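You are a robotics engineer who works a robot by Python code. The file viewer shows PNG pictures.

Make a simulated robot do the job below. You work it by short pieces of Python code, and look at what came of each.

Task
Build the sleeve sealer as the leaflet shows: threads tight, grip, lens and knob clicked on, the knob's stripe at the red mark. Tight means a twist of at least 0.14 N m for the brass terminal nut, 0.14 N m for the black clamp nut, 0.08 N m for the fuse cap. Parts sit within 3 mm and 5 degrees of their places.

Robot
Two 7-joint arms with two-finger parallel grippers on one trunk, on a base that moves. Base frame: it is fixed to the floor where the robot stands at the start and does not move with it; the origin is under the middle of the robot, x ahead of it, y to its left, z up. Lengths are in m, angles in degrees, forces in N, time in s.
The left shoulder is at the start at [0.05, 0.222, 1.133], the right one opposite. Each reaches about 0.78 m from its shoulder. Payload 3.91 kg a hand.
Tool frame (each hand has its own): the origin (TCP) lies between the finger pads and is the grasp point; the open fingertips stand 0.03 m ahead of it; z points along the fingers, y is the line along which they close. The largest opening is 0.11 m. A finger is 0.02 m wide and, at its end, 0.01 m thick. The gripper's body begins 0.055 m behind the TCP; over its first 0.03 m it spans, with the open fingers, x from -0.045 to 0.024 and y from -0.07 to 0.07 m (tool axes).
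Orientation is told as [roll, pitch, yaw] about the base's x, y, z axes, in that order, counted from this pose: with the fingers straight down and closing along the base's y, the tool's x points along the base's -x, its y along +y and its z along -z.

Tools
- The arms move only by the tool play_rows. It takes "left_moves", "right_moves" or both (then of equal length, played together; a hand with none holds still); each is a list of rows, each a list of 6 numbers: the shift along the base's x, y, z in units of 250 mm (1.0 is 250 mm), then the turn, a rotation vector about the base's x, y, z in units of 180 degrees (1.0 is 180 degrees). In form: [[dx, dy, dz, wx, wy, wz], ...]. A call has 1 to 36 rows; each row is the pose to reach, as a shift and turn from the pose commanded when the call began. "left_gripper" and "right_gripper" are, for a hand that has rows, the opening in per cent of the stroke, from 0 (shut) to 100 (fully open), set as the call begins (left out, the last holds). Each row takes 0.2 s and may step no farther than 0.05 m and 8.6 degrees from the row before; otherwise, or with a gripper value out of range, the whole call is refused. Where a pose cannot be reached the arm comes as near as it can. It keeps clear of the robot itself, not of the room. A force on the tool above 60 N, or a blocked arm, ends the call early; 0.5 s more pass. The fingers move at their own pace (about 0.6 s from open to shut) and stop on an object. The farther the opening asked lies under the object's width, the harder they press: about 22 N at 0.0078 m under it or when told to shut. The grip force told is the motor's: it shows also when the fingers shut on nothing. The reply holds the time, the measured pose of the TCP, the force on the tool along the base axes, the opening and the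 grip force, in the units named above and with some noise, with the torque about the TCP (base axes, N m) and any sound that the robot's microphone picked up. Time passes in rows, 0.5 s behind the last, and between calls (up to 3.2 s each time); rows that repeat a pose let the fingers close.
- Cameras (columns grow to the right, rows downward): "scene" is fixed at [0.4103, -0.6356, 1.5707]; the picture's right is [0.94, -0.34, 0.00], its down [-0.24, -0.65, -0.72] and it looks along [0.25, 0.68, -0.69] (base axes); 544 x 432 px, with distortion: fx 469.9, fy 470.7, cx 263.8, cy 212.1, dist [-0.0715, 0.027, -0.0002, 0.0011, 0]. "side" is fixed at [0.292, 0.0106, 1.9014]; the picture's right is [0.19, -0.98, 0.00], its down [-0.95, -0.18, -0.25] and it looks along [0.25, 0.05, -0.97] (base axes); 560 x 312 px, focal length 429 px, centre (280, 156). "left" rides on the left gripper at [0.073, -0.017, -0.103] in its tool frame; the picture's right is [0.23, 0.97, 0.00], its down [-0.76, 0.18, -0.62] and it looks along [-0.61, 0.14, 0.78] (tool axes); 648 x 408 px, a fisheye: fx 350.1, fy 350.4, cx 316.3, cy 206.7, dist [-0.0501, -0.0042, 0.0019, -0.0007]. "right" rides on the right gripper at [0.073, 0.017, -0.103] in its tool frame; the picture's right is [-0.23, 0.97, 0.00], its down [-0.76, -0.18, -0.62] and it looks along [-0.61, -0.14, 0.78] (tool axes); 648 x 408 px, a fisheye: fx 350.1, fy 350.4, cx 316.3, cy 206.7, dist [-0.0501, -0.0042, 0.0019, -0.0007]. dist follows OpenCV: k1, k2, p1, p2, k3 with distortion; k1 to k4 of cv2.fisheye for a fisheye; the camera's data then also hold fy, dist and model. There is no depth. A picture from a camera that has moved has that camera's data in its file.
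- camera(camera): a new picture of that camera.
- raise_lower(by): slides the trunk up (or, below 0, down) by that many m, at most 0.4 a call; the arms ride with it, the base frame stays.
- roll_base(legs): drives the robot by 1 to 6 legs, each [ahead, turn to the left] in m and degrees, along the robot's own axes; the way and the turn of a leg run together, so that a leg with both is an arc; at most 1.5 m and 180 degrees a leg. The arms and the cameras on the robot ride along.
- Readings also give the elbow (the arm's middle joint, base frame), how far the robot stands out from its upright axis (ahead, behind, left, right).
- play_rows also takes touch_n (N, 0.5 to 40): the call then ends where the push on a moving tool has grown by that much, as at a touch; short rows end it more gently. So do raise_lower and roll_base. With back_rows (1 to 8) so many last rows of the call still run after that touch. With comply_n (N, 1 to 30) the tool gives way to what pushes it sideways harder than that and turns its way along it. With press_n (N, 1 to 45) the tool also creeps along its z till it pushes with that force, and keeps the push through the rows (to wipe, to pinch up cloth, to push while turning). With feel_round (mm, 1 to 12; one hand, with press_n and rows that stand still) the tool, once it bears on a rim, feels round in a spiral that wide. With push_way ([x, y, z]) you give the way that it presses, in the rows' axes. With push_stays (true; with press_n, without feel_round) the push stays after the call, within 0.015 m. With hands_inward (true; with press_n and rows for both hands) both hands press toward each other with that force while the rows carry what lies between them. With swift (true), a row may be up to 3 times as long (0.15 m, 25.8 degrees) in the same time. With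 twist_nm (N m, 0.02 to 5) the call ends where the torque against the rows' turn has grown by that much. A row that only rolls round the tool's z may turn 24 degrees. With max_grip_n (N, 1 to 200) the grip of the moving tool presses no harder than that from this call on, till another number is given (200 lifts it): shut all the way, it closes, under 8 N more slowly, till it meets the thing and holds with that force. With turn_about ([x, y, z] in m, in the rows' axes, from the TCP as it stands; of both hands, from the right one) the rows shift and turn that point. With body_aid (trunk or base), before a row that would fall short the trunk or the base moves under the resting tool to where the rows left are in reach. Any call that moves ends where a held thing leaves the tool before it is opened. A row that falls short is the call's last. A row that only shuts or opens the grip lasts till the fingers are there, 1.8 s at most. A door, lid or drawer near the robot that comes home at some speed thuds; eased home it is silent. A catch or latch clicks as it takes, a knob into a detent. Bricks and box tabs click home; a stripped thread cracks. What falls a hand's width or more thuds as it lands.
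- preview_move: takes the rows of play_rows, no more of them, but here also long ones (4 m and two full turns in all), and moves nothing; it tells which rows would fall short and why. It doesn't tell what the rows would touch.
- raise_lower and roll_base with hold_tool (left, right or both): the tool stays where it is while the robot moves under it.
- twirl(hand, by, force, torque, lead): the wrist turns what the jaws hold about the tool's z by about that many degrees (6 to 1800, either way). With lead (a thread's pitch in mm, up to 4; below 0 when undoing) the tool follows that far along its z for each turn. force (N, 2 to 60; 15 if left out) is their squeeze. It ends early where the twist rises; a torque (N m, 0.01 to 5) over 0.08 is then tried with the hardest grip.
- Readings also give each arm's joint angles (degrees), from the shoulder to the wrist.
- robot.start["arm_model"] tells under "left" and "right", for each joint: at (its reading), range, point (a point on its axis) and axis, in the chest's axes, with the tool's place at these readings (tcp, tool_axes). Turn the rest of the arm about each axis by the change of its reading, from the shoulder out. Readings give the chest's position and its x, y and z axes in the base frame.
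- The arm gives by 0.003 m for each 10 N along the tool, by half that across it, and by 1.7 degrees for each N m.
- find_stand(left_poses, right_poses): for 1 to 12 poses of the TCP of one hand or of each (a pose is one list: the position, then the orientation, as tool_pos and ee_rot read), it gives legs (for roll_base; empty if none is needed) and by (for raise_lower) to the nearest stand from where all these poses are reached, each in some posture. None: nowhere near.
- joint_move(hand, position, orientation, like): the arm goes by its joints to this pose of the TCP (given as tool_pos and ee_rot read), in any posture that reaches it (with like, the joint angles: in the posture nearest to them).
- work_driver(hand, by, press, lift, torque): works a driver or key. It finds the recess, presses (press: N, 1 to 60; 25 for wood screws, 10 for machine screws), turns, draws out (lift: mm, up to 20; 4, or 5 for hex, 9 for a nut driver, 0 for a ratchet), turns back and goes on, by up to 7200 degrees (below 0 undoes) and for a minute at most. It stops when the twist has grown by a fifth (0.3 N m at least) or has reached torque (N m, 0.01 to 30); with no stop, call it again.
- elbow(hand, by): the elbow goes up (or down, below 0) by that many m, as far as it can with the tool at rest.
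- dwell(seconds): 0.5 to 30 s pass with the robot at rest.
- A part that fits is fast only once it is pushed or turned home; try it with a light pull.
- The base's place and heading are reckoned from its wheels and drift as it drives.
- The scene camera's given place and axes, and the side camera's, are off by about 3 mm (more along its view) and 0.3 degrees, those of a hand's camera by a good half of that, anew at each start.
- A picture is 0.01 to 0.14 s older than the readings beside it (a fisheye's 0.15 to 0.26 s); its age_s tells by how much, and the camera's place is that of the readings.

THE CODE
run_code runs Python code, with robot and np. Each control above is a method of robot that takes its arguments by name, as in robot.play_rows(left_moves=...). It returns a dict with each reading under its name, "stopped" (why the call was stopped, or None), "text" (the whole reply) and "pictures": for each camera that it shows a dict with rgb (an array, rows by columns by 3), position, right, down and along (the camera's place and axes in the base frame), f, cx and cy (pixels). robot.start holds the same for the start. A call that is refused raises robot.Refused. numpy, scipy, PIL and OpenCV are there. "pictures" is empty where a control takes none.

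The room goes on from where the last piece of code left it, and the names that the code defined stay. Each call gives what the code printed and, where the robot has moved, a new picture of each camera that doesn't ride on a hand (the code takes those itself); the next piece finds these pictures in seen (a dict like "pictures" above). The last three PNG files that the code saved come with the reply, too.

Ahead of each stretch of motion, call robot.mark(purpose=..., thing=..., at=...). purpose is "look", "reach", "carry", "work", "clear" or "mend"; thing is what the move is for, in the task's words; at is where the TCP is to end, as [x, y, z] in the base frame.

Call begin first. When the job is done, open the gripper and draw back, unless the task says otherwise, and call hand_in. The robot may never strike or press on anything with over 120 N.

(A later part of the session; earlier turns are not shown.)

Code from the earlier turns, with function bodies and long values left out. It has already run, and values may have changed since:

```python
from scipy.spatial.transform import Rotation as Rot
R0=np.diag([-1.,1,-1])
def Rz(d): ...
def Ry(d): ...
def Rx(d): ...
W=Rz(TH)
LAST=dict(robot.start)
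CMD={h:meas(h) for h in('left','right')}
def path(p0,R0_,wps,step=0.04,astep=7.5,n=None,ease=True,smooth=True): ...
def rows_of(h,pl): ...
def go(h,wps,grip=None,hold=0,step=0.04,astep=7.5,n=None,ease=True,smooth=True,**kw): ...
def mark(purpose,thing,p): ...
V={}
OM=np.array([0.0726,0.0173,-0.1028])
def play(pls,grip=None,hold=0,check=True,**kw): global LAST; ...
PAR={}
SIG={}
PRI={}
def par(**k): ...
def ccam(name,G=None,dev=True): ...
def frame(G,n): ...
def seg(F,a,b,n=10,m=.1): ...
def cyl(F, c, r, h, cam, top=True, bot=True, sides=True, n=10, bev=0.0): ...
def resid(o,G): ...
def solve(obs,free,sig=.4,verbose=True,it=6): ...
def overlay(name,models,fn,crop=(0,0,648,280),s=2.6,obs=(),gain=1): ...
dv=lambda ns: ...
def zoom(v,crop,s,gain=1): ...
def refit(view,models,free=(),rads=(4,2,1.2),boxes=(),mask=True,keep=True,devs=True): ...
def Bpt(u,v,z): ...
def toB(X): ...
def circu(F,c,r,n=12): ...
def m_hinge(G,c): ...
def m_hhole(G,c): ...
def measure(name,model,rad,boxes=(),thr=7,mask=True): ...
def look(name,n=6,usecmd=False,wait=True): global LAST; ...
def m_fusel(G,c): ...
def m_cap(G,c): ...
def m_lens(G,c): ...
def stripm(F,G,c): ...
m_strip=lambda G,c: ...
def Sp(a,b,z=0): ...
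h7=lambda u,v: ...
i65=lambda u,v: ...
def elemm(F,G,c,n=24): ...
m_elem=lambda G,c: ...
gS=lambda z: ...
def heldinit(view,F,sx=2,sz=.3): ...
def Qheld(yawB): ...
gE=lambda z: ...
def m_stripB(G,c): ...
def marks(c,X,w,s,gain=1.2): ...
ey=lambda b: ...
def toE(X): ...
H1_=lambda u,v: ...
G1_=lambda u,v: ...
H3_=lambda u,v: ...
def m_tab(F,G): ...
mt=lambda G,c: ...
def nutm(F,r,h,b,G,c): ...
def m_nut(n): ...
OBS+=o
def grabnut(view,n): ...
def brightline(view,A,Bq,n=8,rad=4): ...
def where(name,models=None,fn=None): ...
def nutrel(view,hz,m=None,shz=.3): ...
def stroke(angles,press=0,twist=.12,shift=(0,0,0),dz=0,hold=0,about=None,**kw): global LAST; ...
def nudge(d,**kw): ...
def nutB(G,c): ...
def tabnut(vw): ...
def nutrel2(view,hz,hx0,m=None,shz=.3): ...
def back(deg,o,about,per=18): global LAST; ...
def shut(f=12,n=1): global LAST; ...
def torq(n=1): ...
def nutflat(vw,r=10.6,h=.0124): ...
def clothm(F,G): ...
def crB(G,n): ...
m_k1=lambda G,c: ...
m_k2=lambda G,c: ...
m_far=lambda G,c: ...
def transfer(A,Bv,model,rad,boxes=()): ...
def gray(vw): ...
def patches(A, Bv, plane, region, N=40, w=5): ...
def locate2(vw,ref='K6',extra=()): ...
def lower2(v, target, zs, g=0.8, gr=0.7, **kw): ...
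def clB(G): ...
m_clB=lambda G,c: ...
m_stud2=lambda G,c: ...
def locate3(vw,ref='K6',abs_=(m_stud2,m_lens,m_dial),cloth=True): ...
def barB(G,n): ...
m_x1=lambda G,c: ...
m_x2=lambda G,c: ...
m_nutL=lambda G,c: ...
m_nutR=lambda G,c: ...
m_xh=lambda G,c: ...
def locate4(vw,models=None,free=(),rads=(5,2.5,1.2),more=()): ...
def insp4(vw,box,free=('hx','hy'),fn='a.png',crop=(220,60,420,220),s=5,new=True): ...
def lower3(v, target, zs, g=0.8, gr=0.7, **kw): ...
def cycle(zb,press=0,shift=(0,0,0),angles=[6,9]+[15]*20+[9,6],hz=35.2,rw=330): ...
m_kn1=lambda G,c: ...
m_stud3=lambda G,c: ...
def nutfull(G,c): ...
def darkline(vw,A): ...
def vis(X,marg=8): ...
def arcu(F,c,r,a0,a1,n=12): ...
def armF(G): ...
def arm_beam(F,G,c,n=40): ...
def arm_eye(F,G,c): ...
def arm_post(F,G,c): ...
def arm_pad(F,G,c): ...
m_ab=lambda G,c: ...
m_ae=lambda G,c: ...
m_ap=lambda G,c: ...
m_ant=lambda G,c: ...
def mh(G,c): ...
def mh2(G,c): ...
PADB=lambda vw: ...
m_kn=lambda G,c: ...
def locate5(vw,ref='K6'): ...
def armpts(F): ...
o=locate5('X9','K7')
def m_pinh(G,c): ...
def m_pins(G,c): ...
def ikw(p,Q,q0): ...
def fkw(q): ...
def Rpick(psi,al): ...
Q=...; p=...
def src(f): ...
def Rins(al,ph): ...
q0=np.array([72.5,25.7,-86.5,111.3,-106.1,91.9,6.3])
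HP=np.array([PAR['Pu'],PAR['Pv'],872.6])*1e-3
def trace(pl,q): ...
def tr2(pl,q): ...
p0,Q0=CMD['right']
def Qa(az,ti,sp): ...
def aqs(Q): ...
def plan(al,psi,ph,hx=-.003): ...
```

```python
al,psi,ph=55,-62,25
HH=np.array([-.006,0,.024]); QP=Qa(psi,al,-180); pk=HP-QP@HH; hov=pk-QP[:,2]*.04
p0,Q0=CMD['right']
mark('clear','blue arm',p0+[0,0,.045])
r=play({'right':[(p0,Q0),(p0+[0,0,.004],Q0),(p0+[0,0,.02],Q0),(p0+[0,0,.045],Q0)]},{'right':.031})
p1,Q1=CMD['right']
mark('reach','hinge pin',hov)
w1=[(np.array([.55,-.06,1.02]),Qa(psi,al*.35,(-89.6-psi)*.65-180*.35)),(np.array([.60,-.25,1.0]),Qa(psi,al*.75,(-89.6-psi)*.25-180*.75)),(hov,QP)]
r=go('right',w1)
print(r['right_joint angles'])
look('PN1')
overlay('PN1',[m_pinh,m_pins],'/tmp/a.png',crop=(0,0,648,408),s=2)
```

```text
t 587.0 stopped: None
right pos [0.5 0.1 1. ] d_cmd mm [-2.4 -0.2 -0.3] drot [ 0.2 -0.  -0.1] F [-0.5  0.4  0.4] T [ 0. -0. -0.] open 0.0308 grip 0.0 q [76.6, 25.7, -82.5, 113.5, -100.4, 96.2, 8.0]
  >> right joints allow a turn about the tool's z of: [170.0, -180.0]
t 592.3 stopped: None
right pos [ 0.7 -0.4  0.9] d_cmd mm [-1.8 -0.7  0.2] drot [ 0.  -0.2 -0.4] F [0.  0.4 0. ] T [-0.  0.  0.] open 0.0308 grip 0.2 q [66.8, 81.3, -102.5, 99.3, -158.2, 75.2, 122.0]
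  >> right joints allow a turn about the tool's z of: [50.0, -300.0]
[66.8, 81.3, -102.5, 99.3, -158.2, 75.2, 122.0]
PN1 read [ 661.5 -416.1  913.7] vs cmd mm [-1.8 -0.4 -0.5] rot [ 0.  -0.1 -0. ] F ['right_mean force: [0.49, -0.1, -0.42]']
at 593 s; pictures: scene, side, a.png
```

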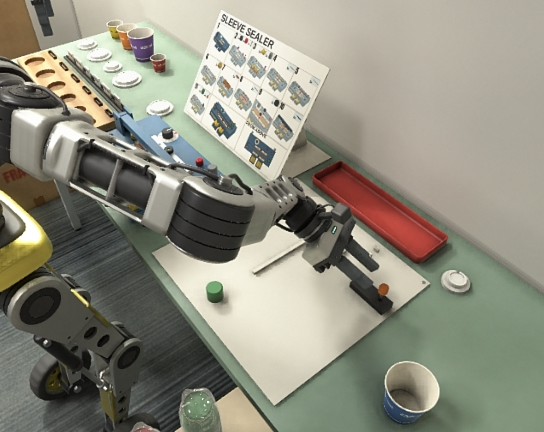

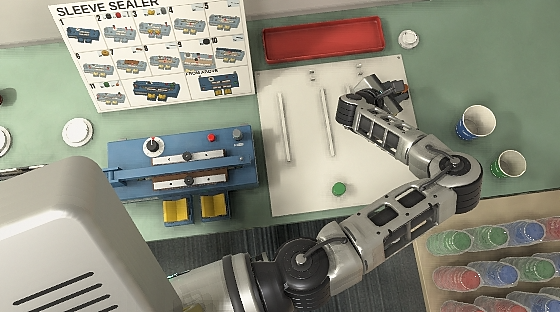

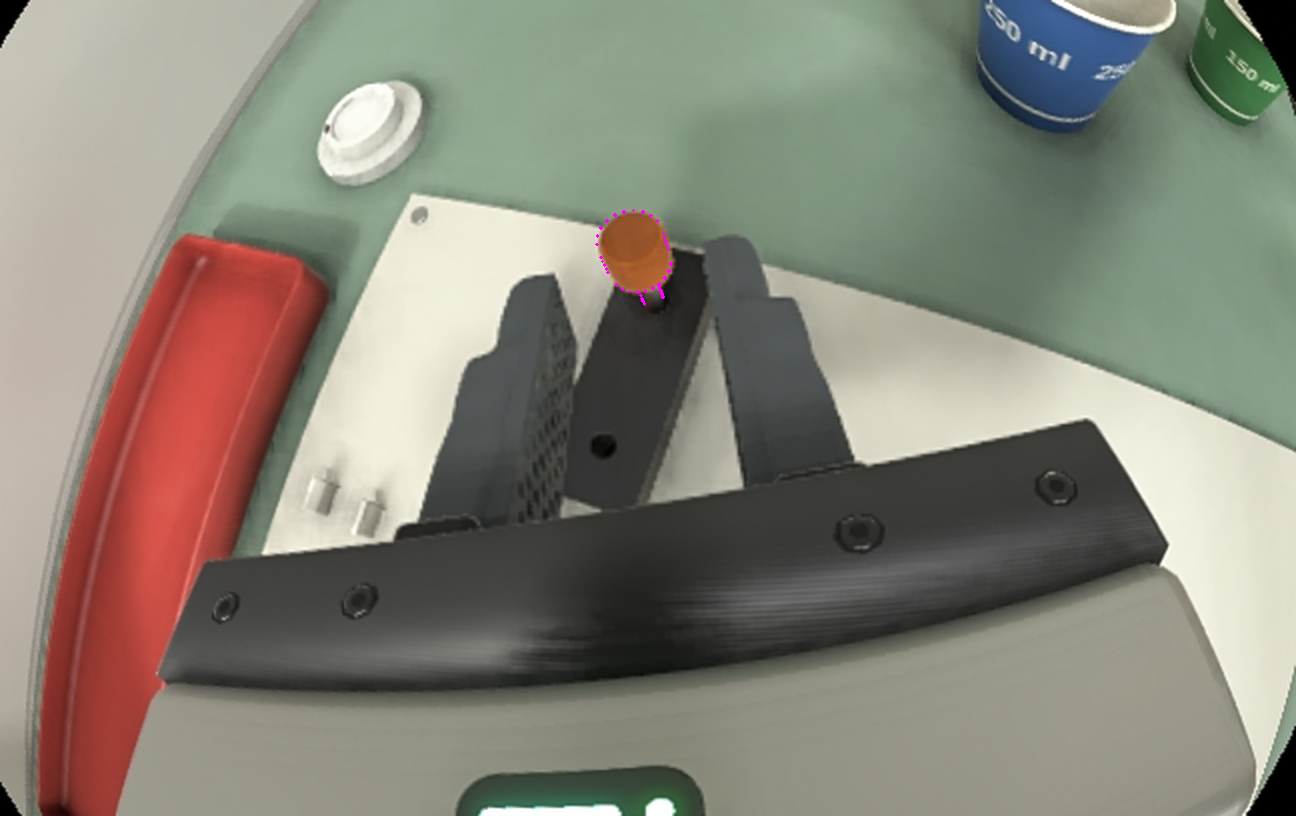

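```python
np.set_printoptions(precision=2,suppress=True,linewidth=160)
print({k:(round(PRI[k],2),SIG[k]) for k in ['Pu','Pv','Ph0','Ph1','Phr']})
print([ (o['view'],int(o['ok'].sum())) for o in OBS if o['model'] in(m_pinh,m_pins)])
o=refit('PN1',[m_pinh,m_pins],[],rads=(3,1.5,1.2),mask=1)
p,Q=ccam('PN1')['T']; print('head in tool',Q.T@(HP-p)*1e3)
def m_fing(G,c):
    p,Q=c['T']; F=(p*1e3,Q); o=c['open']*500; out=[]
    for s in(1,-1): out+=[seg(F,(10,s*o,0),(10,s*o,30),7,0),seg(F,(-10,s*o,0),(-10,s*o,30),7,0),seg(F,(-10,s*o,30),(10,s*o,30),5,0)]
    return out
overlay('PN1',[m_pinh,m_pins,m_fing],'/tmp/a.png',crop=(220,90,420,270),s=6,obs=o,gain=1.8)
```

```text
{'Pu': (688.0, 2.0), 'Pv': (-461.0, 2.0), 'Ph0': (862.0, 3.0), 'Ph1': (878.0, 3.0), 'Phr': (8.5, 1.0)}
Traceback (most recent call last):
  File "code200", line 3, in <module>
    print([ (o['view'],int(o['ok'].sum())) for o in OBS if o['model'] in(m_pinh,m_pins)])
                                                           ~^^^^^^^^^
KeyError: 'model'
at 593 s; pictures: none, as the robot has not moved
```

```python
print([ (o['view'],int(o['ok'].sum())) for o in OBS if o.get('model') in(m_pinh,m_pins)])
o=refit('PN1',[m_pinh,m_pins],[],rads=(3,1.5,1.2),mask=1)
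p,Q=ccam('PN1')['T']; print('head in tool',Q.T@(HP-p)*1e3)
def m_fing(G,c):
    p,Q=c['T']; F=(p*1e3,Q); o=c['open']*500; out=[]
    for s in(1,-1): out+=[seg(F,(10,s*o,0),(10,s*o,30),7,0),seg(F,(-10,s*o,0),(-10,s*o,30),7,0),seg(F,(-10,s*o,30),(10,s*o,30),5,0)]
    return out
overlay('PN1',[m_pinh,m_pins,m_fing],'/tmp/a.png',crop=(220,90,420,270),s=6,obs=o,gain=1.8)
```

```text
[]

PN1:30/0.19  PN1:8/0.44
PN1 dev [0.42, -0.04, 0.44, -0.03, 0.02, 0.01]
head in tool [-5.9  -1.34 64.15]
at 593 s; pictures: a.png
```

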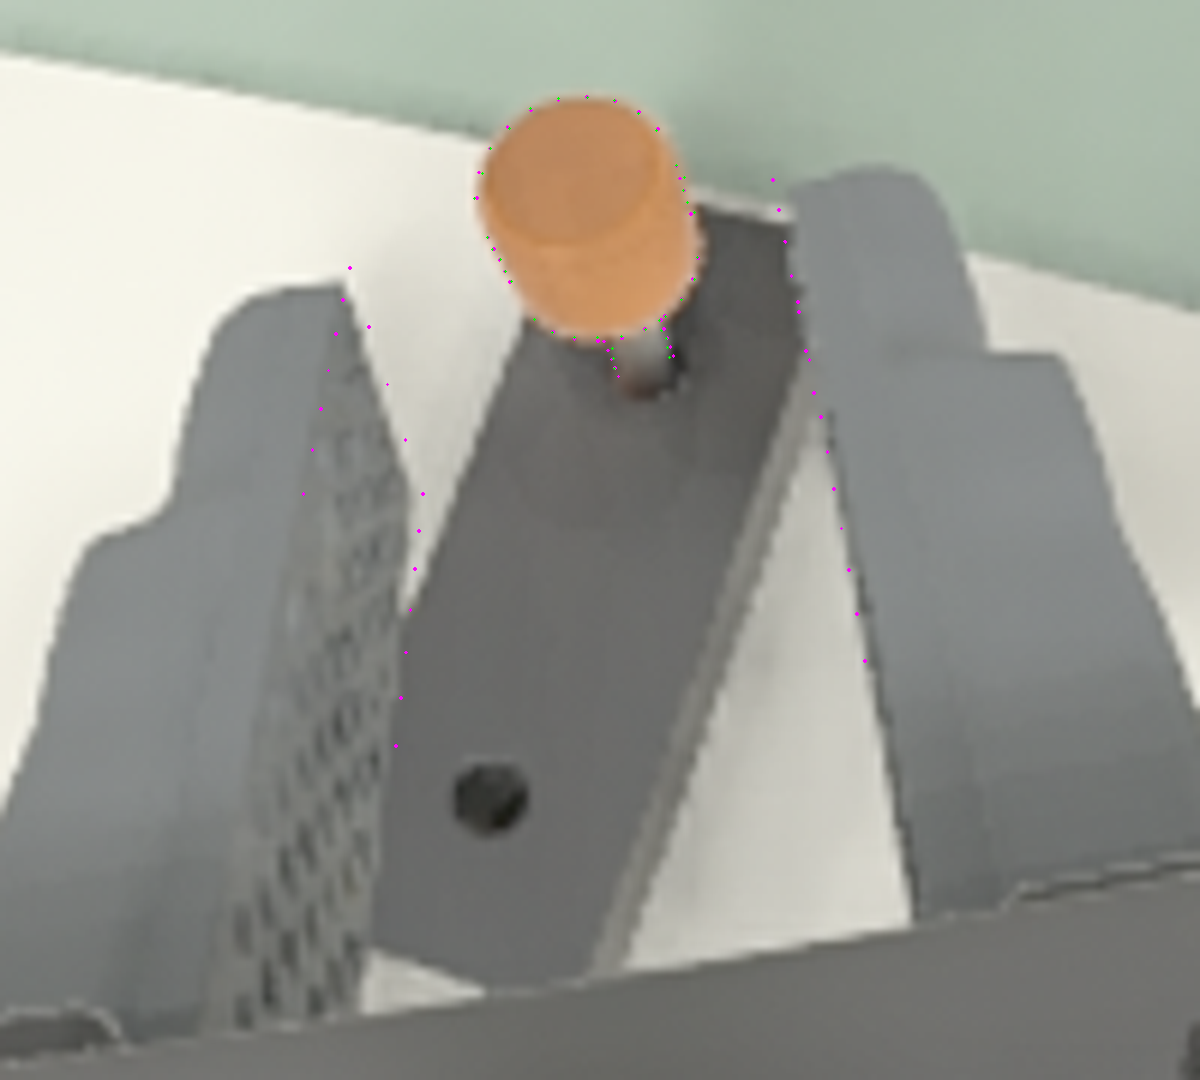

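```python
HH=np.array([-.0055,0,.0235])
p,Q=ccam('PN1')['T']; h=Q.T@(HP-p); d=Q@(h-HH); pc,Qc=CMD['right']; tgt=pc+d
mark('reach','hinge pin',tgt)
lat=d-Q[:,2]*(d@Q[:,2])
r=play({'right':[(pc+lat+Q[:,2]*.012,Qc),(pc+lat+Q[:,2]*.026,Qc),(pc+lat+Q[:,2]*.036,Qc),(tgt,Qc)]})
look('PN2')
o=refit('PN2',[m_pinh,m_pins],[],rads=(4,2,1.2),mask=1)
p,Q=ccam('PN2')['T']; print('head in tool',Q.T@(HP-p)*1e3)
overlay('PN2',[m_pinh,m_pins,m_fing],'/tmp/a.png',crop=(220,90,420,270),s=6,obs=o,gain=1.8)
```

```text
t 594.0 stopped: None
right pos [ 0.68 -0.44  0.89] d_cmd mm [-1.  -0.3  0.2] drot [-0.01 -0.2  -0.15] F [ 0.6  0.1 -0.6] T [ 0.01 -0.01  0.01] open 0.0308 grip 0.1 q [64.3, 77.9, -102.9, 88.8, -158.0, 67.6, 121.8]
  >> right joints allow a turn about the tool's z of: [50.0, -300.0]
PN2 read [ 679.65 -443.98  889.87] vs cmd mm [-0.31  0.25 -0.74] rot [ 0.01 -0.18 -0.11] F ['right_mean force: [-0.05, -0.15, -0.13]']

PN2:28/0.23  PN2:7/0.51
PN2 dev [0.51, -0.71, -0.1, 0.03, -0.03, 0.0]
head in tool [-5.26  1.35 22.45]
at 594 s; pictures: scene, side, a.png
```

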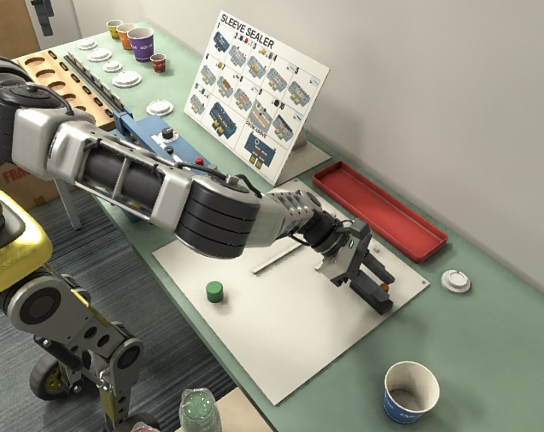

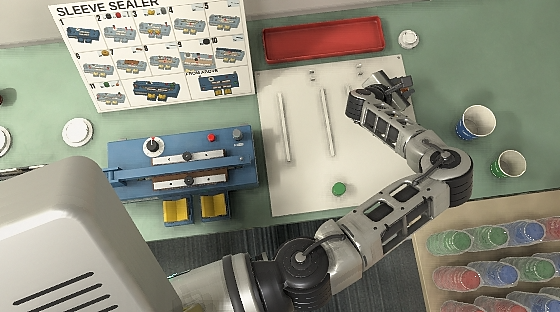

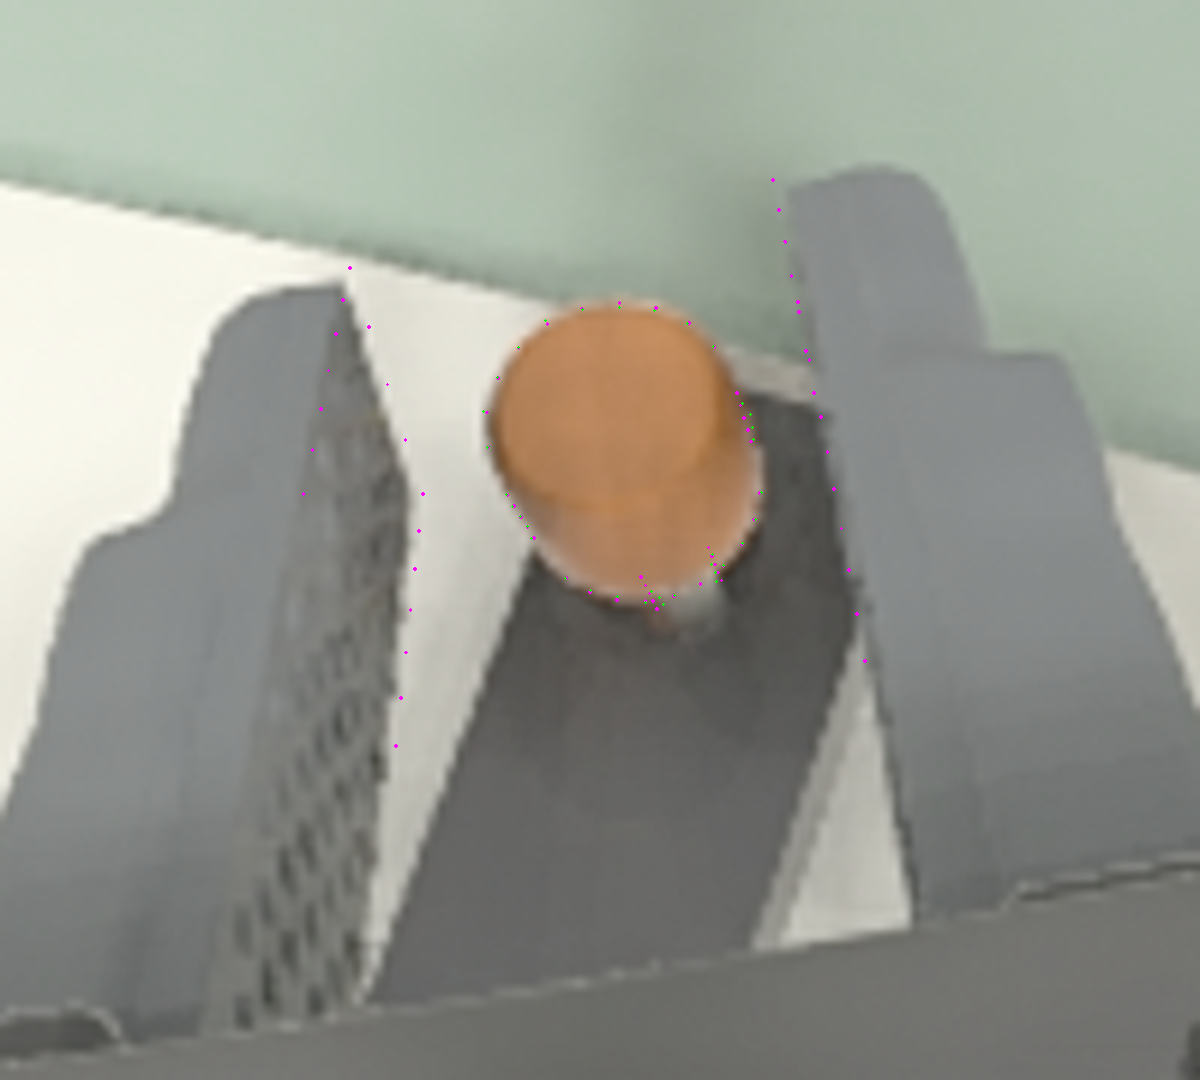

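```python
pc,Qc=CMD['right']; tgt=pc+Qc@np.array([0.2,1.0,-.8])*1e-3
r=play({'right':[(tgt,Qc)]*2},{'right':0},check=False,max_grip_n=12)
look('PN3')
def pinF(G,c):
    p,Q=c['T']; Rr=Ry(G['pb'])@Rx(G['pa'])   # local +z = along the shaft, origin at the head's middle
    return (p*1e3+Q@np.array([G['px'],G['py'],G['pz_']]),Q@Rr)
def flip(F): return (F[0],F[1]@np.diag([1.,-1,-1]))
par(px=(-5.5,1),py=(0,.3),pz_=(23.2,1),pa=(0,1),pb=(-55,1),pL=(39,3),phr=(8.76,.2),phh=(7.3,.2),psr=(3,.2))
def m_hph(G,c): return cyl(flip(pinF(G,c)),(0,0,-G['phh']),G['phr'],2*G['phh'],c,bev=1.2,n=10)
o=refit('PN3',[m_hph],['px','py','pz_'],rads=(3,2,1.2),mask=False,keep=False,devs=False)
overlay('PN3',[m_hph,m_pins,m_fing],'/tmp/a.png',crop=(260,120,380,230),s=9,obs=o,gain=1.8)
```

```text
t 595.3 stopped: None
right pos [ 0.68 -0.44  0.89] d_cmd mm [ 0.9 -0.5 -0.1] drot [ 0.02 -0.25 -0.07] F [-0.9  0.4  0.5] T [-0.01 -0.02 -0.03] open 0.0175 grip 4.0 q [64.4, 78.1, -102.8, 88.9, -158.0, 67.6, 121.7]
  >> right joints allow a turn about the tool's z of: [50.0, -300.0]
PN3 read [ 679.56 -444.34  890.77] vs cmd mm [ 0.74 -0.12 -0.47] rot [-0.02 -0.15 -0.08] F ['right_mean force: [0.05, -0.07, 0.11]']
px=-6.42(0.29) py=-0.03(0.10) pz_=23.07(0.47)
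PN3:20/0.23
at 596 s; pictures: scene, side, a.png
```

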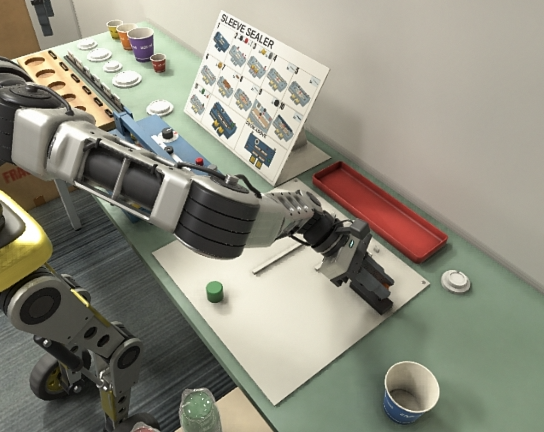

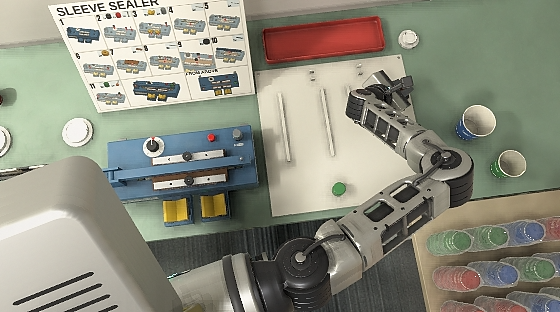

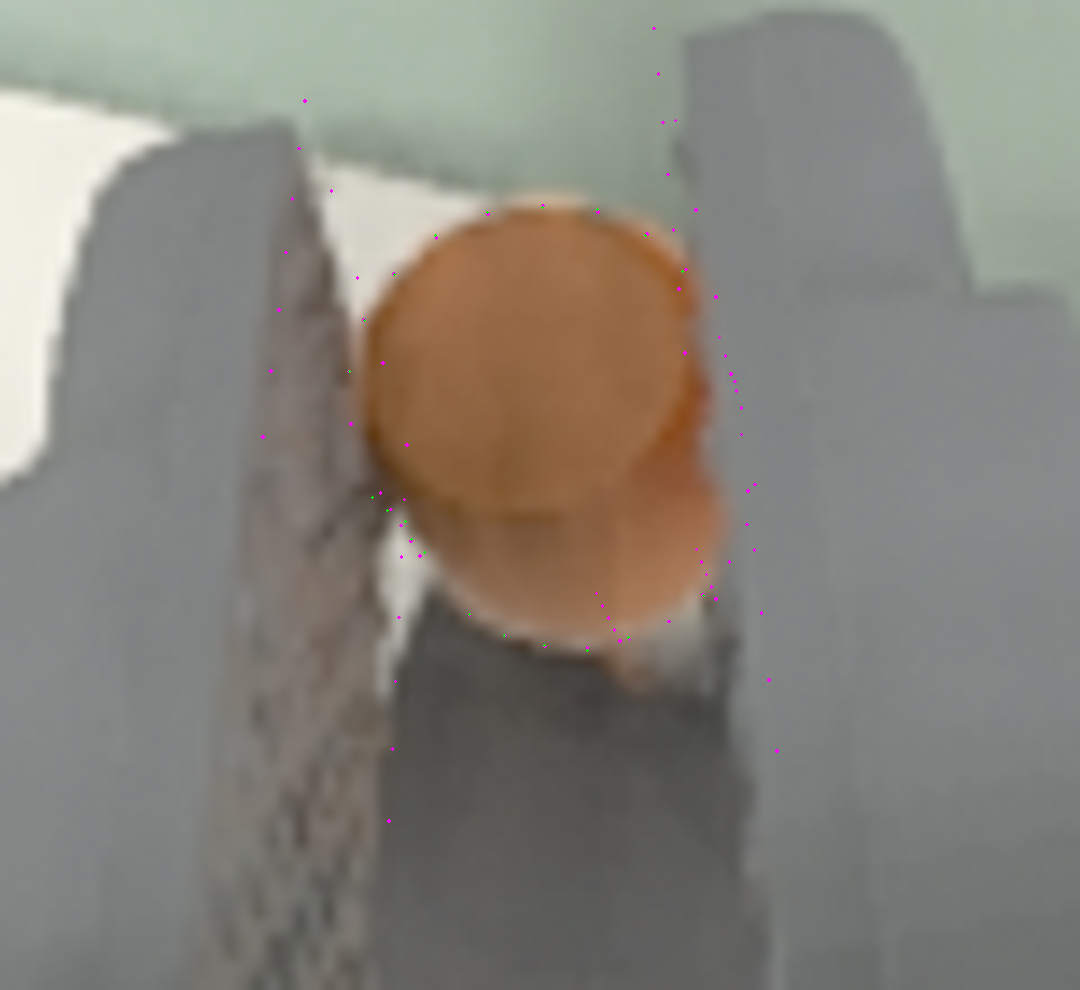

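```python
pc,Qc=CMD['right']; up=np.array([0,0,1.])
mark('carry','hinge pin',pc+up*.04)
r=play({'right':[(pc+up*z,Qc) for z in(0,0,.003,.009,.018,.03,.04)]},{'right':0},check=False,max_grip_n=200)
look('PN4')
def m_hps(G,c):
    F=flip(pinF(G,c)); return cyl(F,(0,0,-G['phh']-G['pL']),G['psr'],14,c,top=False,bot=True,n=5)
overlay('PN4',[m_hph,m_hps],'/tmp/a.png',crop=(260,120,380,230),s=9,gain=1.8)
```

```text
t 597.5 stopped: None
right pos [ 0.68 -0.44  0.93] d_cmd mm [-0.3  0.6 -2.7] drot [ 0.05 -0.1  -0.24] F [ 0.3 -0.5 -0.1] T [0.04 0.01 0.03] open 0.0166 grip 22.4 q [67.5, 82.6, -99.7, 94.5, -156.1, 71.0, 116.0]
  >> right joints allow a turn about the tool's z of: [50.0, -290.0]
PN4 read [ 677.69 -443.59  929.14] vs cmd mm [-1.13  0.63 -2.1 ] rot [ 0.05 -0.09 -0.15] F ['right_mean force: [0.49, 0.3, -0.46]']
at 598 s; pictures: scene, side, a.png
```

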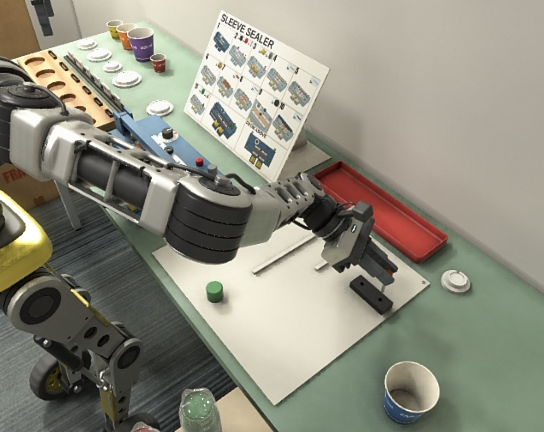

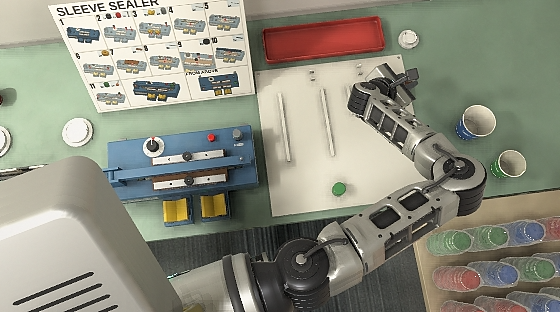

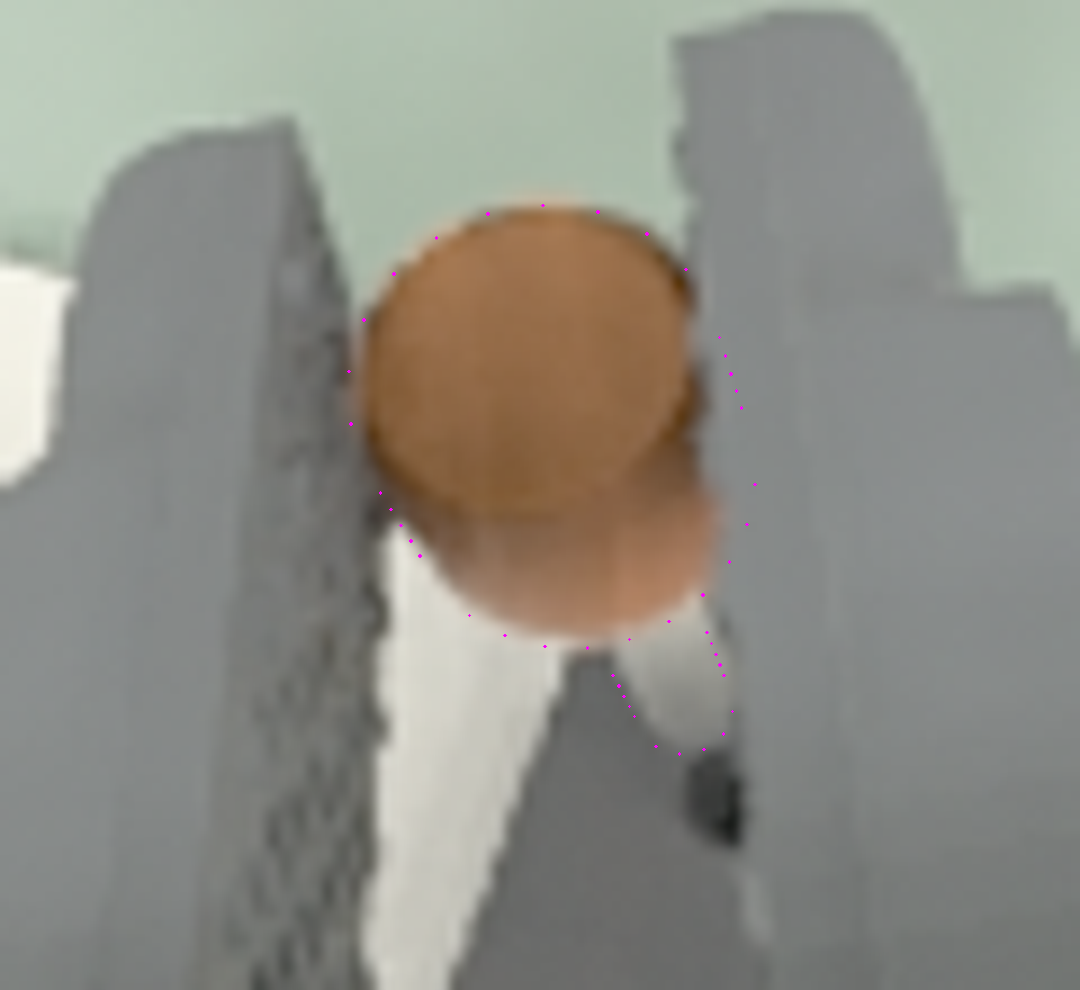

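```python
def fingbox(name):
    c=ccam(name); p,Q=c['T']; F=(p*1e3,Q); o=c['open']*500
    return [(F,(-10,o-.3,-60),(10,o+10,30)),(F,(-10,-o-10,-60),(10,-o+.3,30))]
def headbox(name):
    F=pinF(PAR,ccam(name)); return [(F,(-8.2,-8.2,-7.3),(8.2,8.2,7.3))]
PRI['px']=-6.; PRI['pz_']=23.2; SIG['px']=.5; SIG['pz_']=.6; SIG['pa']=.7; SIG['pb']=.7; PRI['pL']=40; SIG['pL']=1.5
for rad in(2,1.2):
    o=[measure('PN4',m_hph,rad,fingbox('PN4'),mask=False),measure('PN4',m_hps,rad,fingbox('PN4'),mask=False,thr=5)]
    solve(o,['px','py','pz_','pa','pb','pL'])
oP=o
overlay('PN4',[m_hph,m_hps],'/tmp/a.png',crop=(290,135,360,215),s=13,gain=1.5,obs=o)
```

```text
px=-6.32(0.25) py=0.10(0.11) pz_=23.36(0.42) pa=-0.41(0.22) pb=-54.47(0.43) pL=40.16(1.14)
PN4:16/0.30  PN4:8/0.09
px=-6.32(0.25) py=0.06(0.11) pz_=23.43(0.42) pa=-0.42(0.23) pb=-54.47(0.45) pL=40.39(1.16)
PN4:16/0.35  PN4:7/0.08
at 598 s; pictures: a.png
```

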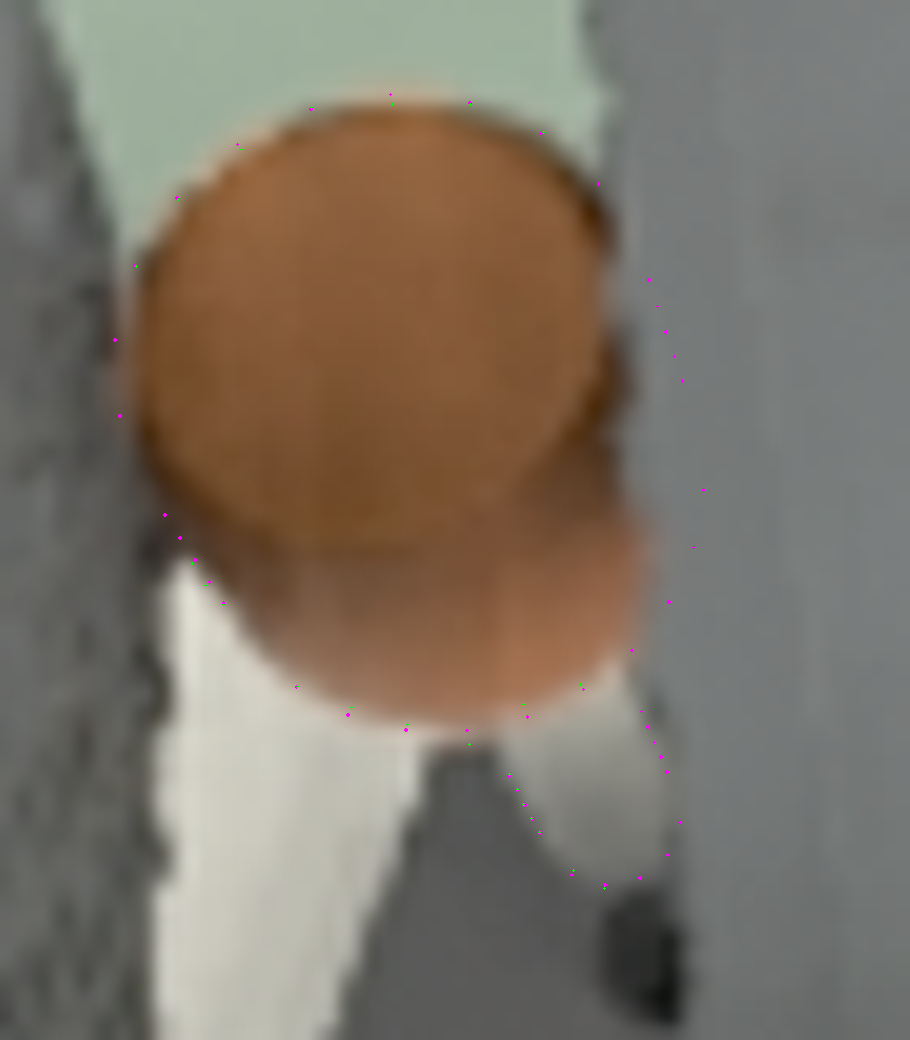

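```python
def pinax(): return Ry(PAR['pb'])@Rx(PAR['pa'])@np.array([0,0,1.])
def pintip(): return (np.array([PAR['px'],PAR['py'],PAR['pz_']])+pinax()*(PAR['phh']+PAR['pL']))*1e-3
BF=frame(PAR,'B'); UB=BF[1][:,0]
QI=Rins(-PAR['pb'],25); QI=Rot.from_rotvec(np.cross(QI@pinax(),UB)).as_matrix()@QI
print(QI@pinax(),UB,pintip()*1e3)
ins0=Bpt(-17.9-15,174.93+2.5,40.83-1)-QI@pintip(); ai=aqs(QI); print(ins0,ai)
f=lambda t,dt=0:Qa(psi+(ai[0]-psi)*t,al+(ai[1]-al)*t+dt,-180+(ai[2]+180)*t)
w=[(np.array([.63,-.24,.99]),f(.33,-12)),(np.array([.57,.02,1.01]),f(.67,-15)),(ins0+[0.005,-.045,.055],QI),(ins0,QI)]
pl=path(*CMD['right'],w); qs,e=tr2(pl,np.array(LAST['right_joint angles'])); print(len(pl),e); print(qs[::4]); print(qs[-1])
for p,Q in pl[14:]:
    print(toB(p).round(0),'tip',toB(p+Q@pintip()).round(0),'cam',toB(p+Q@OM).round(0))
```

```text
[1.   0.01 0.  ] [1.   0.01 0.  ] [-45.13   0.41  51.14]
[0.43 0.28 0.93] (np.float64(30.725501532626442), np.float64(42.319964691429405), np.float64(-38.88011698852711))
34 1.059621828931437e-06
[[  68.21   83.85  -99.49   97.62 -156.49   71.43  112.13]
 [  71.1    89.4   -97.75  115.58 -155.5    73.27   86.2 ]
 [  74.36   89.11  -94.62  127.79 -146.64   76.84   59.46]
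 [  76.95   80.72  -93.76  136.6  -142.44   83.94   40.24]
 [  80.59   63.8   -94.69  140.14 -138.28   91.84   25.33]
 [  84.53   44.4   -95.44  136.96 -129.93   94.76   10.07]
 [  86.51   23.25 -101.84  137.42 -135.76  100.1     1.95]
 [  88.51    2.14 -107.09  132.31 -138.28  100.03  -10.35]
 [  85.29  -13.07 -114.25  114.33 -142.99   89.91  -22.4 ]]
[  83.74  -14.61 -115.7   111.2  -144.06   88.6   -22.48]
[  74. -235.  123.] tip [  78. -280.   72.] cam [  66. -170.  231.]
[  69. -210.  125.] tip [  77. -256.   76.] cam [  56. -141.  231.]
[  64. -184.  127.] tip [  76. -231.   80.] cam [  45. -112.  230.]
[  58. -158.  129.] tip [  75. -206.   83.] cam [ 33. -85. 229.]
[  52. -133.  130.] tip [  73. -181.   86.] cam [ 21. -59. 228.]
[  45. -109.  131.] tip [  70. -156.   88.] cam [  8. -34. 226.]
[ 38. -86. 131.] tip [  67. -131.   89.] cam [ -6. -12. 225.]
[ 28. -64. 131.] tip [  64. -107.   92.] cam [-26.   8. 220.]
[ 16. -43. 130.] tip [ 58. -83.  95.] cam [-50.  26. 214.]
[  1. -22. 129.] tip [ 48. -59.  97.] cam [-75.  42. 209.]
[-15.  -3. 128.] tip [ 37. -35.  99.] cam [-100.   56.  202.]
[-32.  17. 127.] tip [ 25. -10. 100.] cam [-125.   69.  195.]
[-48.  37. 124.] tip [ 12.  15. 101.] cam [-149.   80.  188.]
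[-63.  57. 122.] tip [  0.  41. 101.] cam [-170.   91.  181.]
[-76.  77. 118.] tip [-11.  68. 100.] cam [-188.  101.  173.]
[-87.  98. 115.] tip [-20.  96.  98.] cam [-203.  111.  165.]
[-94. 120. 110.] tip [-27. 125.  96.] cam [-212.  122.  156.]
[-97. 144.  94.] tip [-31. 150.  80.] cam [-216.  143.  139.]
[-99. 162.  67.] tip [-32. 169.  53.] cam [-218.  161.  112.]
[-99. 171.  54.] tip [-33. 177.  40.] cam [-218.  170.   99.]
at 598 s; pictures: none, as the robot has not moved
```

```python
mark('carry','hinge pin',ins0)
r=play({'right':pl})
look('PI1')
overlay('PI1',[m_hph,m_hps,m_hinge,m_hhole],'/tmp/a.png',crop=(0,0,648,408),s=2,gain=1.3)
overlay('PI1',[m_hph,m_hps,m_hinge,m_hhole],'/tmp/b.png',crop=(260,130,400,260),s=8,gain=1.5)
```

```text
Traceback (most recent call last):
  File "code207", line 2, in <module>
    r=play({'right':pl})
  File "code16", line 11, in play
    if 'every row is in reach' not in t: raise RuntimeError('preview: '+t)
                                         ^^^^^^^^^^^^^^^^^^^^^^^^^^^^^^^^^
RuntimeError: preview: right hand would fall short: row 27 (row 27: the arm would meet the robot's body; short by 0.013 m and 183.0 degrees; another posture of the arm reaches the last pose; with body_aid the robot looks for a place from which the rows are in reach)
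at 598 s; pictures: scene, side
```

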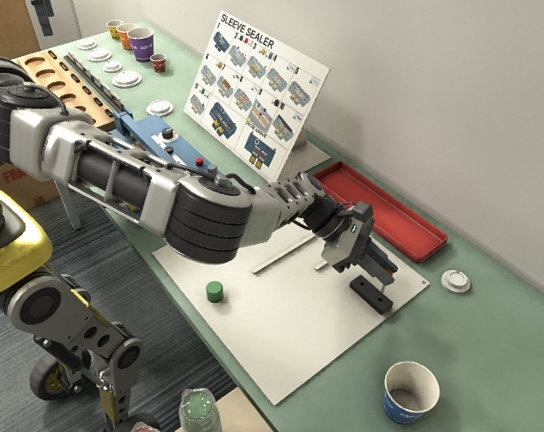

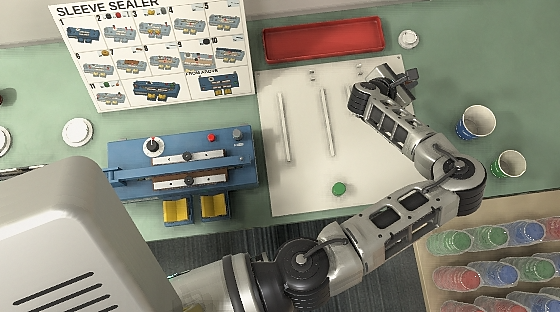

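```python
rr=np.array(rows_of('right',pl)); print(np.c_[rr[22:30,3:],np.linalg.norm(rr[22:30,3:],axis=1)])
def rows_of(h,pl):
    p0,Q0=CMD[h]; out=[]; prev=np.zeros(3)
    for p,Q in pl:
        v=Rot.from_matrix(Q@Q0.T).as_rotvec(); n=np.linalg.norm(v)
        if n>1e-6:
            v2=v*(1-2*np.pi/n)
            if np.linalg.norm(v2-prev)<np.linalg.norm(v-prev): v=v2
        prev=v; out.append([float(x) for x in np.r_[W@(p-p0)/.25, W@v/np.pi]])
    return out
rr=np.array(rows_of('right',pl)); print(np.c_[rr[22:,3:],np.linalg.norm(rr[22:,3:],axis=1)])
print(robot.preview_move(right_moves=rr.tolist())['text'])
```

```text
[[-0.47  0.19  0.71  0.87]
 [-0.51  0.17  0.73  0.91]
 [-0.55  0.15  0.74  0.94]
 [-0.6   0.14  0.76  0.97]
 [ 0.63 -0.12 -0.76  1.  ]
 [ 0.63 -0.09 -0.72  0.96]
 [ 0.63 -0.06 -0.68  0.93]
 [ 0.63 -0.04 -0.64  0.9 ]]
[[-0.47  0.19  0.71  0.87]
 [-0.51  0.17  0.73  0.91]
 [-0.55  0.15  0.74  0.94]
 [-0.6   0.14  0.76  0.97]
 [-0.64  0.12  0.77  1.  ]
 [-0.68  0.1   0.77  1.04]
 [-0.73  0.07  0.78  1.07]
 [-0.77  0.05  0.78  1.1 ]
 [-0.82  0.02  0.78  1.13]
 [-0.83  0.01  0.78  1.14]
 [-0.83  0.01  0.78  1.14]
 [-0.83  0.01  0.78  1.14]]
every row is in reach
at 598 s; pictures: scene, side
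```

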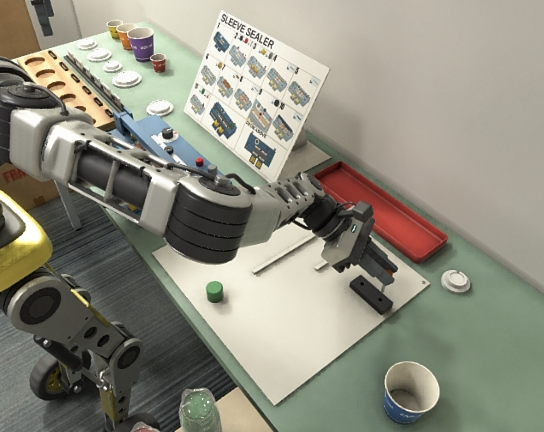

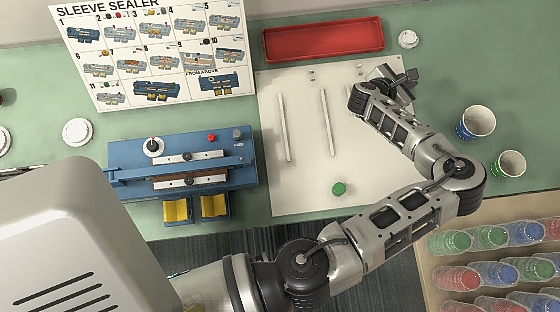

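```python
mark('carry','hinge pin',ins0)
try: r=play({'right':pl})
except robot.Refused as e:
    print('refused',e); raise
look('PI1')
overlay('PI1',[m_hph,m_hps,m_hinge,m_hhole],'/tmp/a.png',crop=(0,0,648,408),s=2,gain=1.3)
overlay('PI1',[m_hph,m_hps,m_hinge,m_hhole],'/tmp/b.png',crop=(260,130,400,260),s=8,gain=1.5)
```

```text
t 605.1 stopped: None
right pos [0.43 0.27 0.93] d_cmd mm [ 1.1 -0.8 -0.5] drot [0.07 0.09 0.38] F [-0.1 -0.5 -0.6] T [ 0.   -0.02 -0.02] open 0.0166 grip 21.9 q [84.6, -14.9, -116.9, 111.1, -143.9, 87.1, -21.4]
  >> right joints allow a turn about the tool's z of: [220.0, -160.0]
PI1 read [431.73 274.79 932.26] vs cmd mm [ 0.17 -0.76 -0.71] rot [0.03 0.19 0.26] F ['right_mean force: [0.43, 0.05, -0.29]']
at 606 s; pictures: scene, side, a.png, b.png
```

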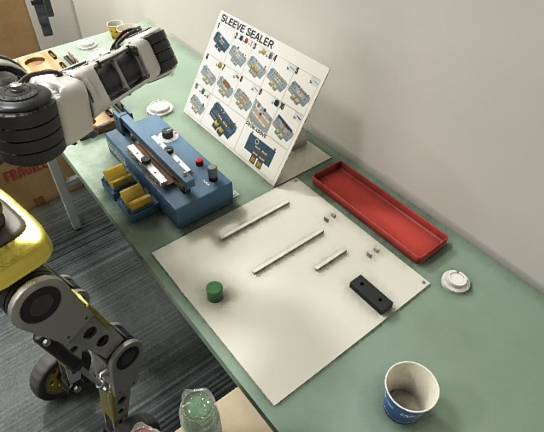

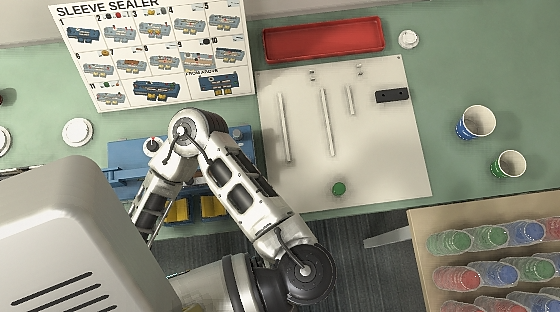

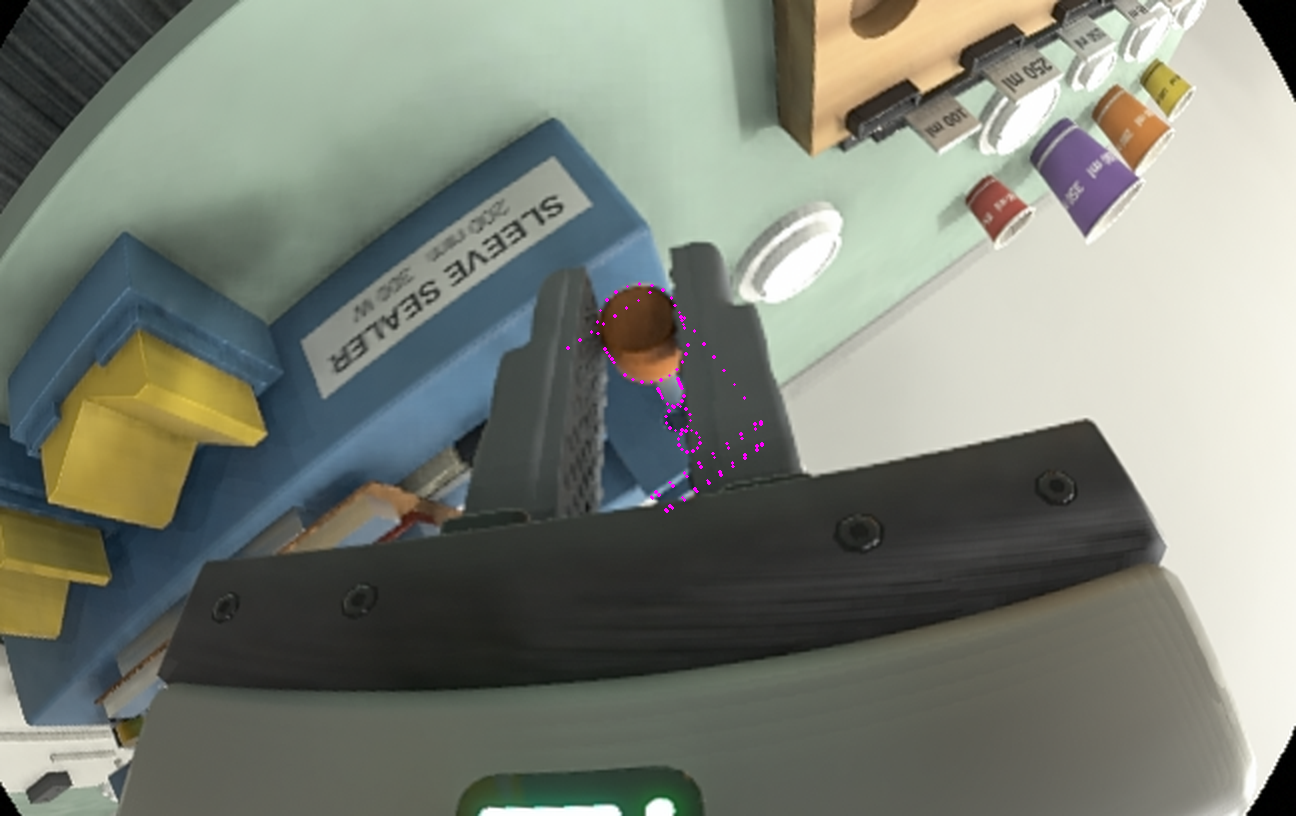

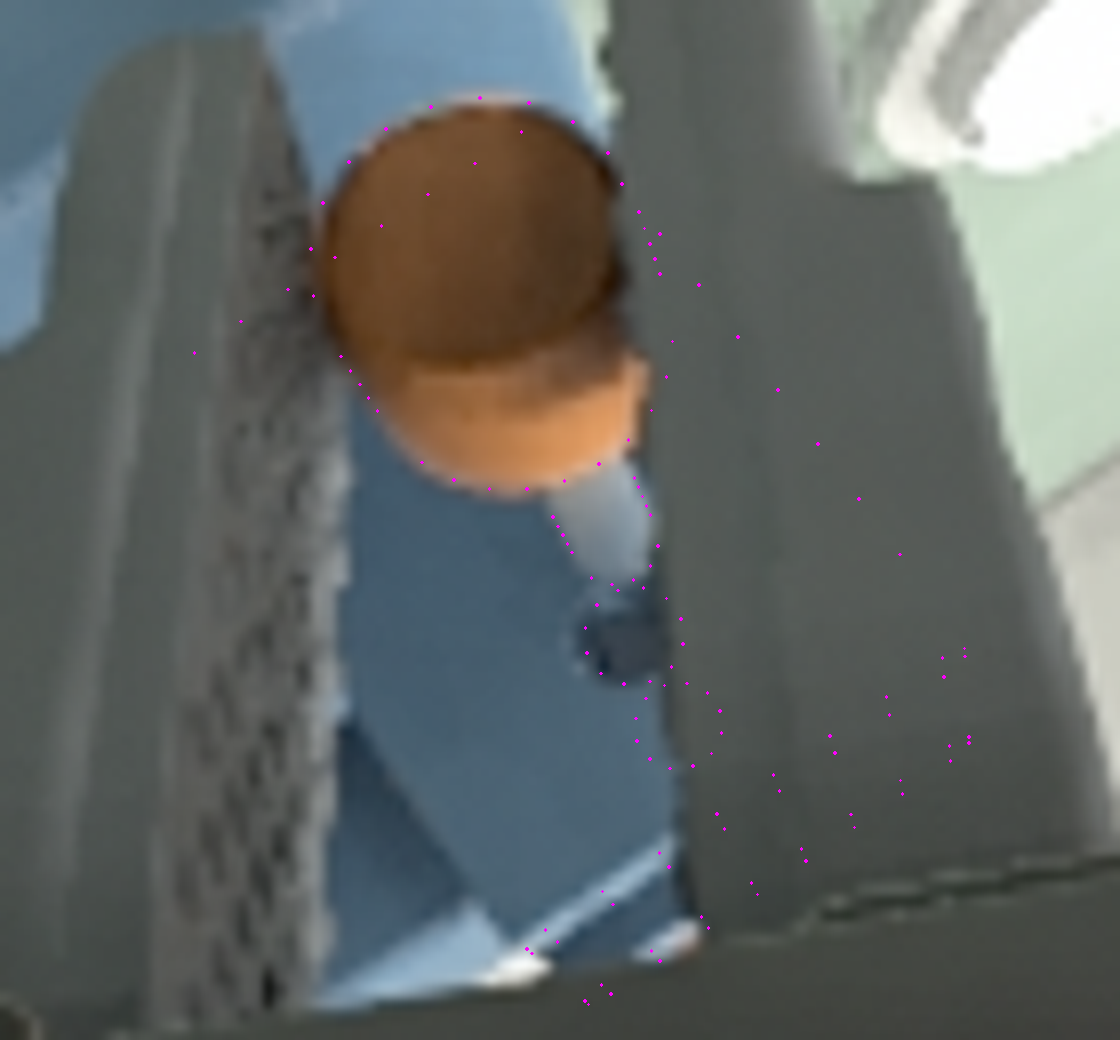

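```python
def m_ck(G,c):
    F=frame(G,'B'); return [circu(F,(-G['h2'],G['hhv'],G['hhz']),G['hhr'],20),seg(F,(-G['h2'],G['hv0'],22),(-G['h2'],G['hv0'],54),8),seg(F,(-G['h2'],G['hv0'],G['hz']),(-G['h2'],G['hv0']+20,G['hz']),6),seg(F,(-G['h1'],G['hv0'],G['hz']),(-G['h1'],G['hv0']+20,G['hz']),6)]
def pinbox(name):
    F=pinF(PAR,ccam(name)); return [(F,(-9,-9,-7.3),(9,9,7.3)),(F,(-3.2,-3.2,0),(3.2,3.2,7.3+PAR['pL']))]
def tipB(v):
    p,Q=ccam(v)['T']; return toB(p+Q@pintip()), np.degrees((BF[1].T@Q@pinax())[1:])
print('before',tipB('PI1'))
for rad in(2,1.2):
    o=[measure('PI1',m_ck,rad,fingbox('PI1')+pinbox('PI1'),mask=1,thr=4)]
    solve(o,dv(['PI1']))
print([round(PAR[k],2) for k in dv(['PI1'])],tipB('PI1'))
o2=[measure('PI1',m_hph,1.5,fingbox('PI1'),mask=False),measure('PI1',m_hps,1.5,fingbox('PI1'),mask=False,thr=5)]
print([resid(x,PAR).round(2) for x in o2+o])
overlay('PI1',[m_hph,m_hps,m_ck],'/tmp/b.png',crop=(300,175,360,260),s=12,gain=1.6,obs=o+o2)
zoom(V['PI1'],(315,180,360,225),22,1.5).save('/tmp/a.png')
```

```text
before (array([-32.82, 176.98,  38.9 ]), array([ 0.26, -0.19]))

PI1:12/0.36

PI1:12/0.30
[0.42, 0.68, 0.08, 0.0, -0.01, 0.03] (array([-32.39, 177.7 ,  38.99]), array([ 0.3 , -0.18]))
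[array([-0.13,  0.25,  0.75,  0.87,  0.25, -0.13,  0.38, -0.62, -0.75, -0.12, -0.12, -0.5 , -0.25,  0.37,  0.12,  0.12,  0.37,  0.62]), array([ 0.63,  1.  ,  0.  ,  0.  ,  0.  , -0.12, -0.37]), array([-0.11, -0.83, -0.8 , -0.39,  0.01,  0.03, -0.2 , -0.07, -0.57, -0.82, -0.57, -0.2 ])]
at 606 s; pictures: b.png, a.png
```

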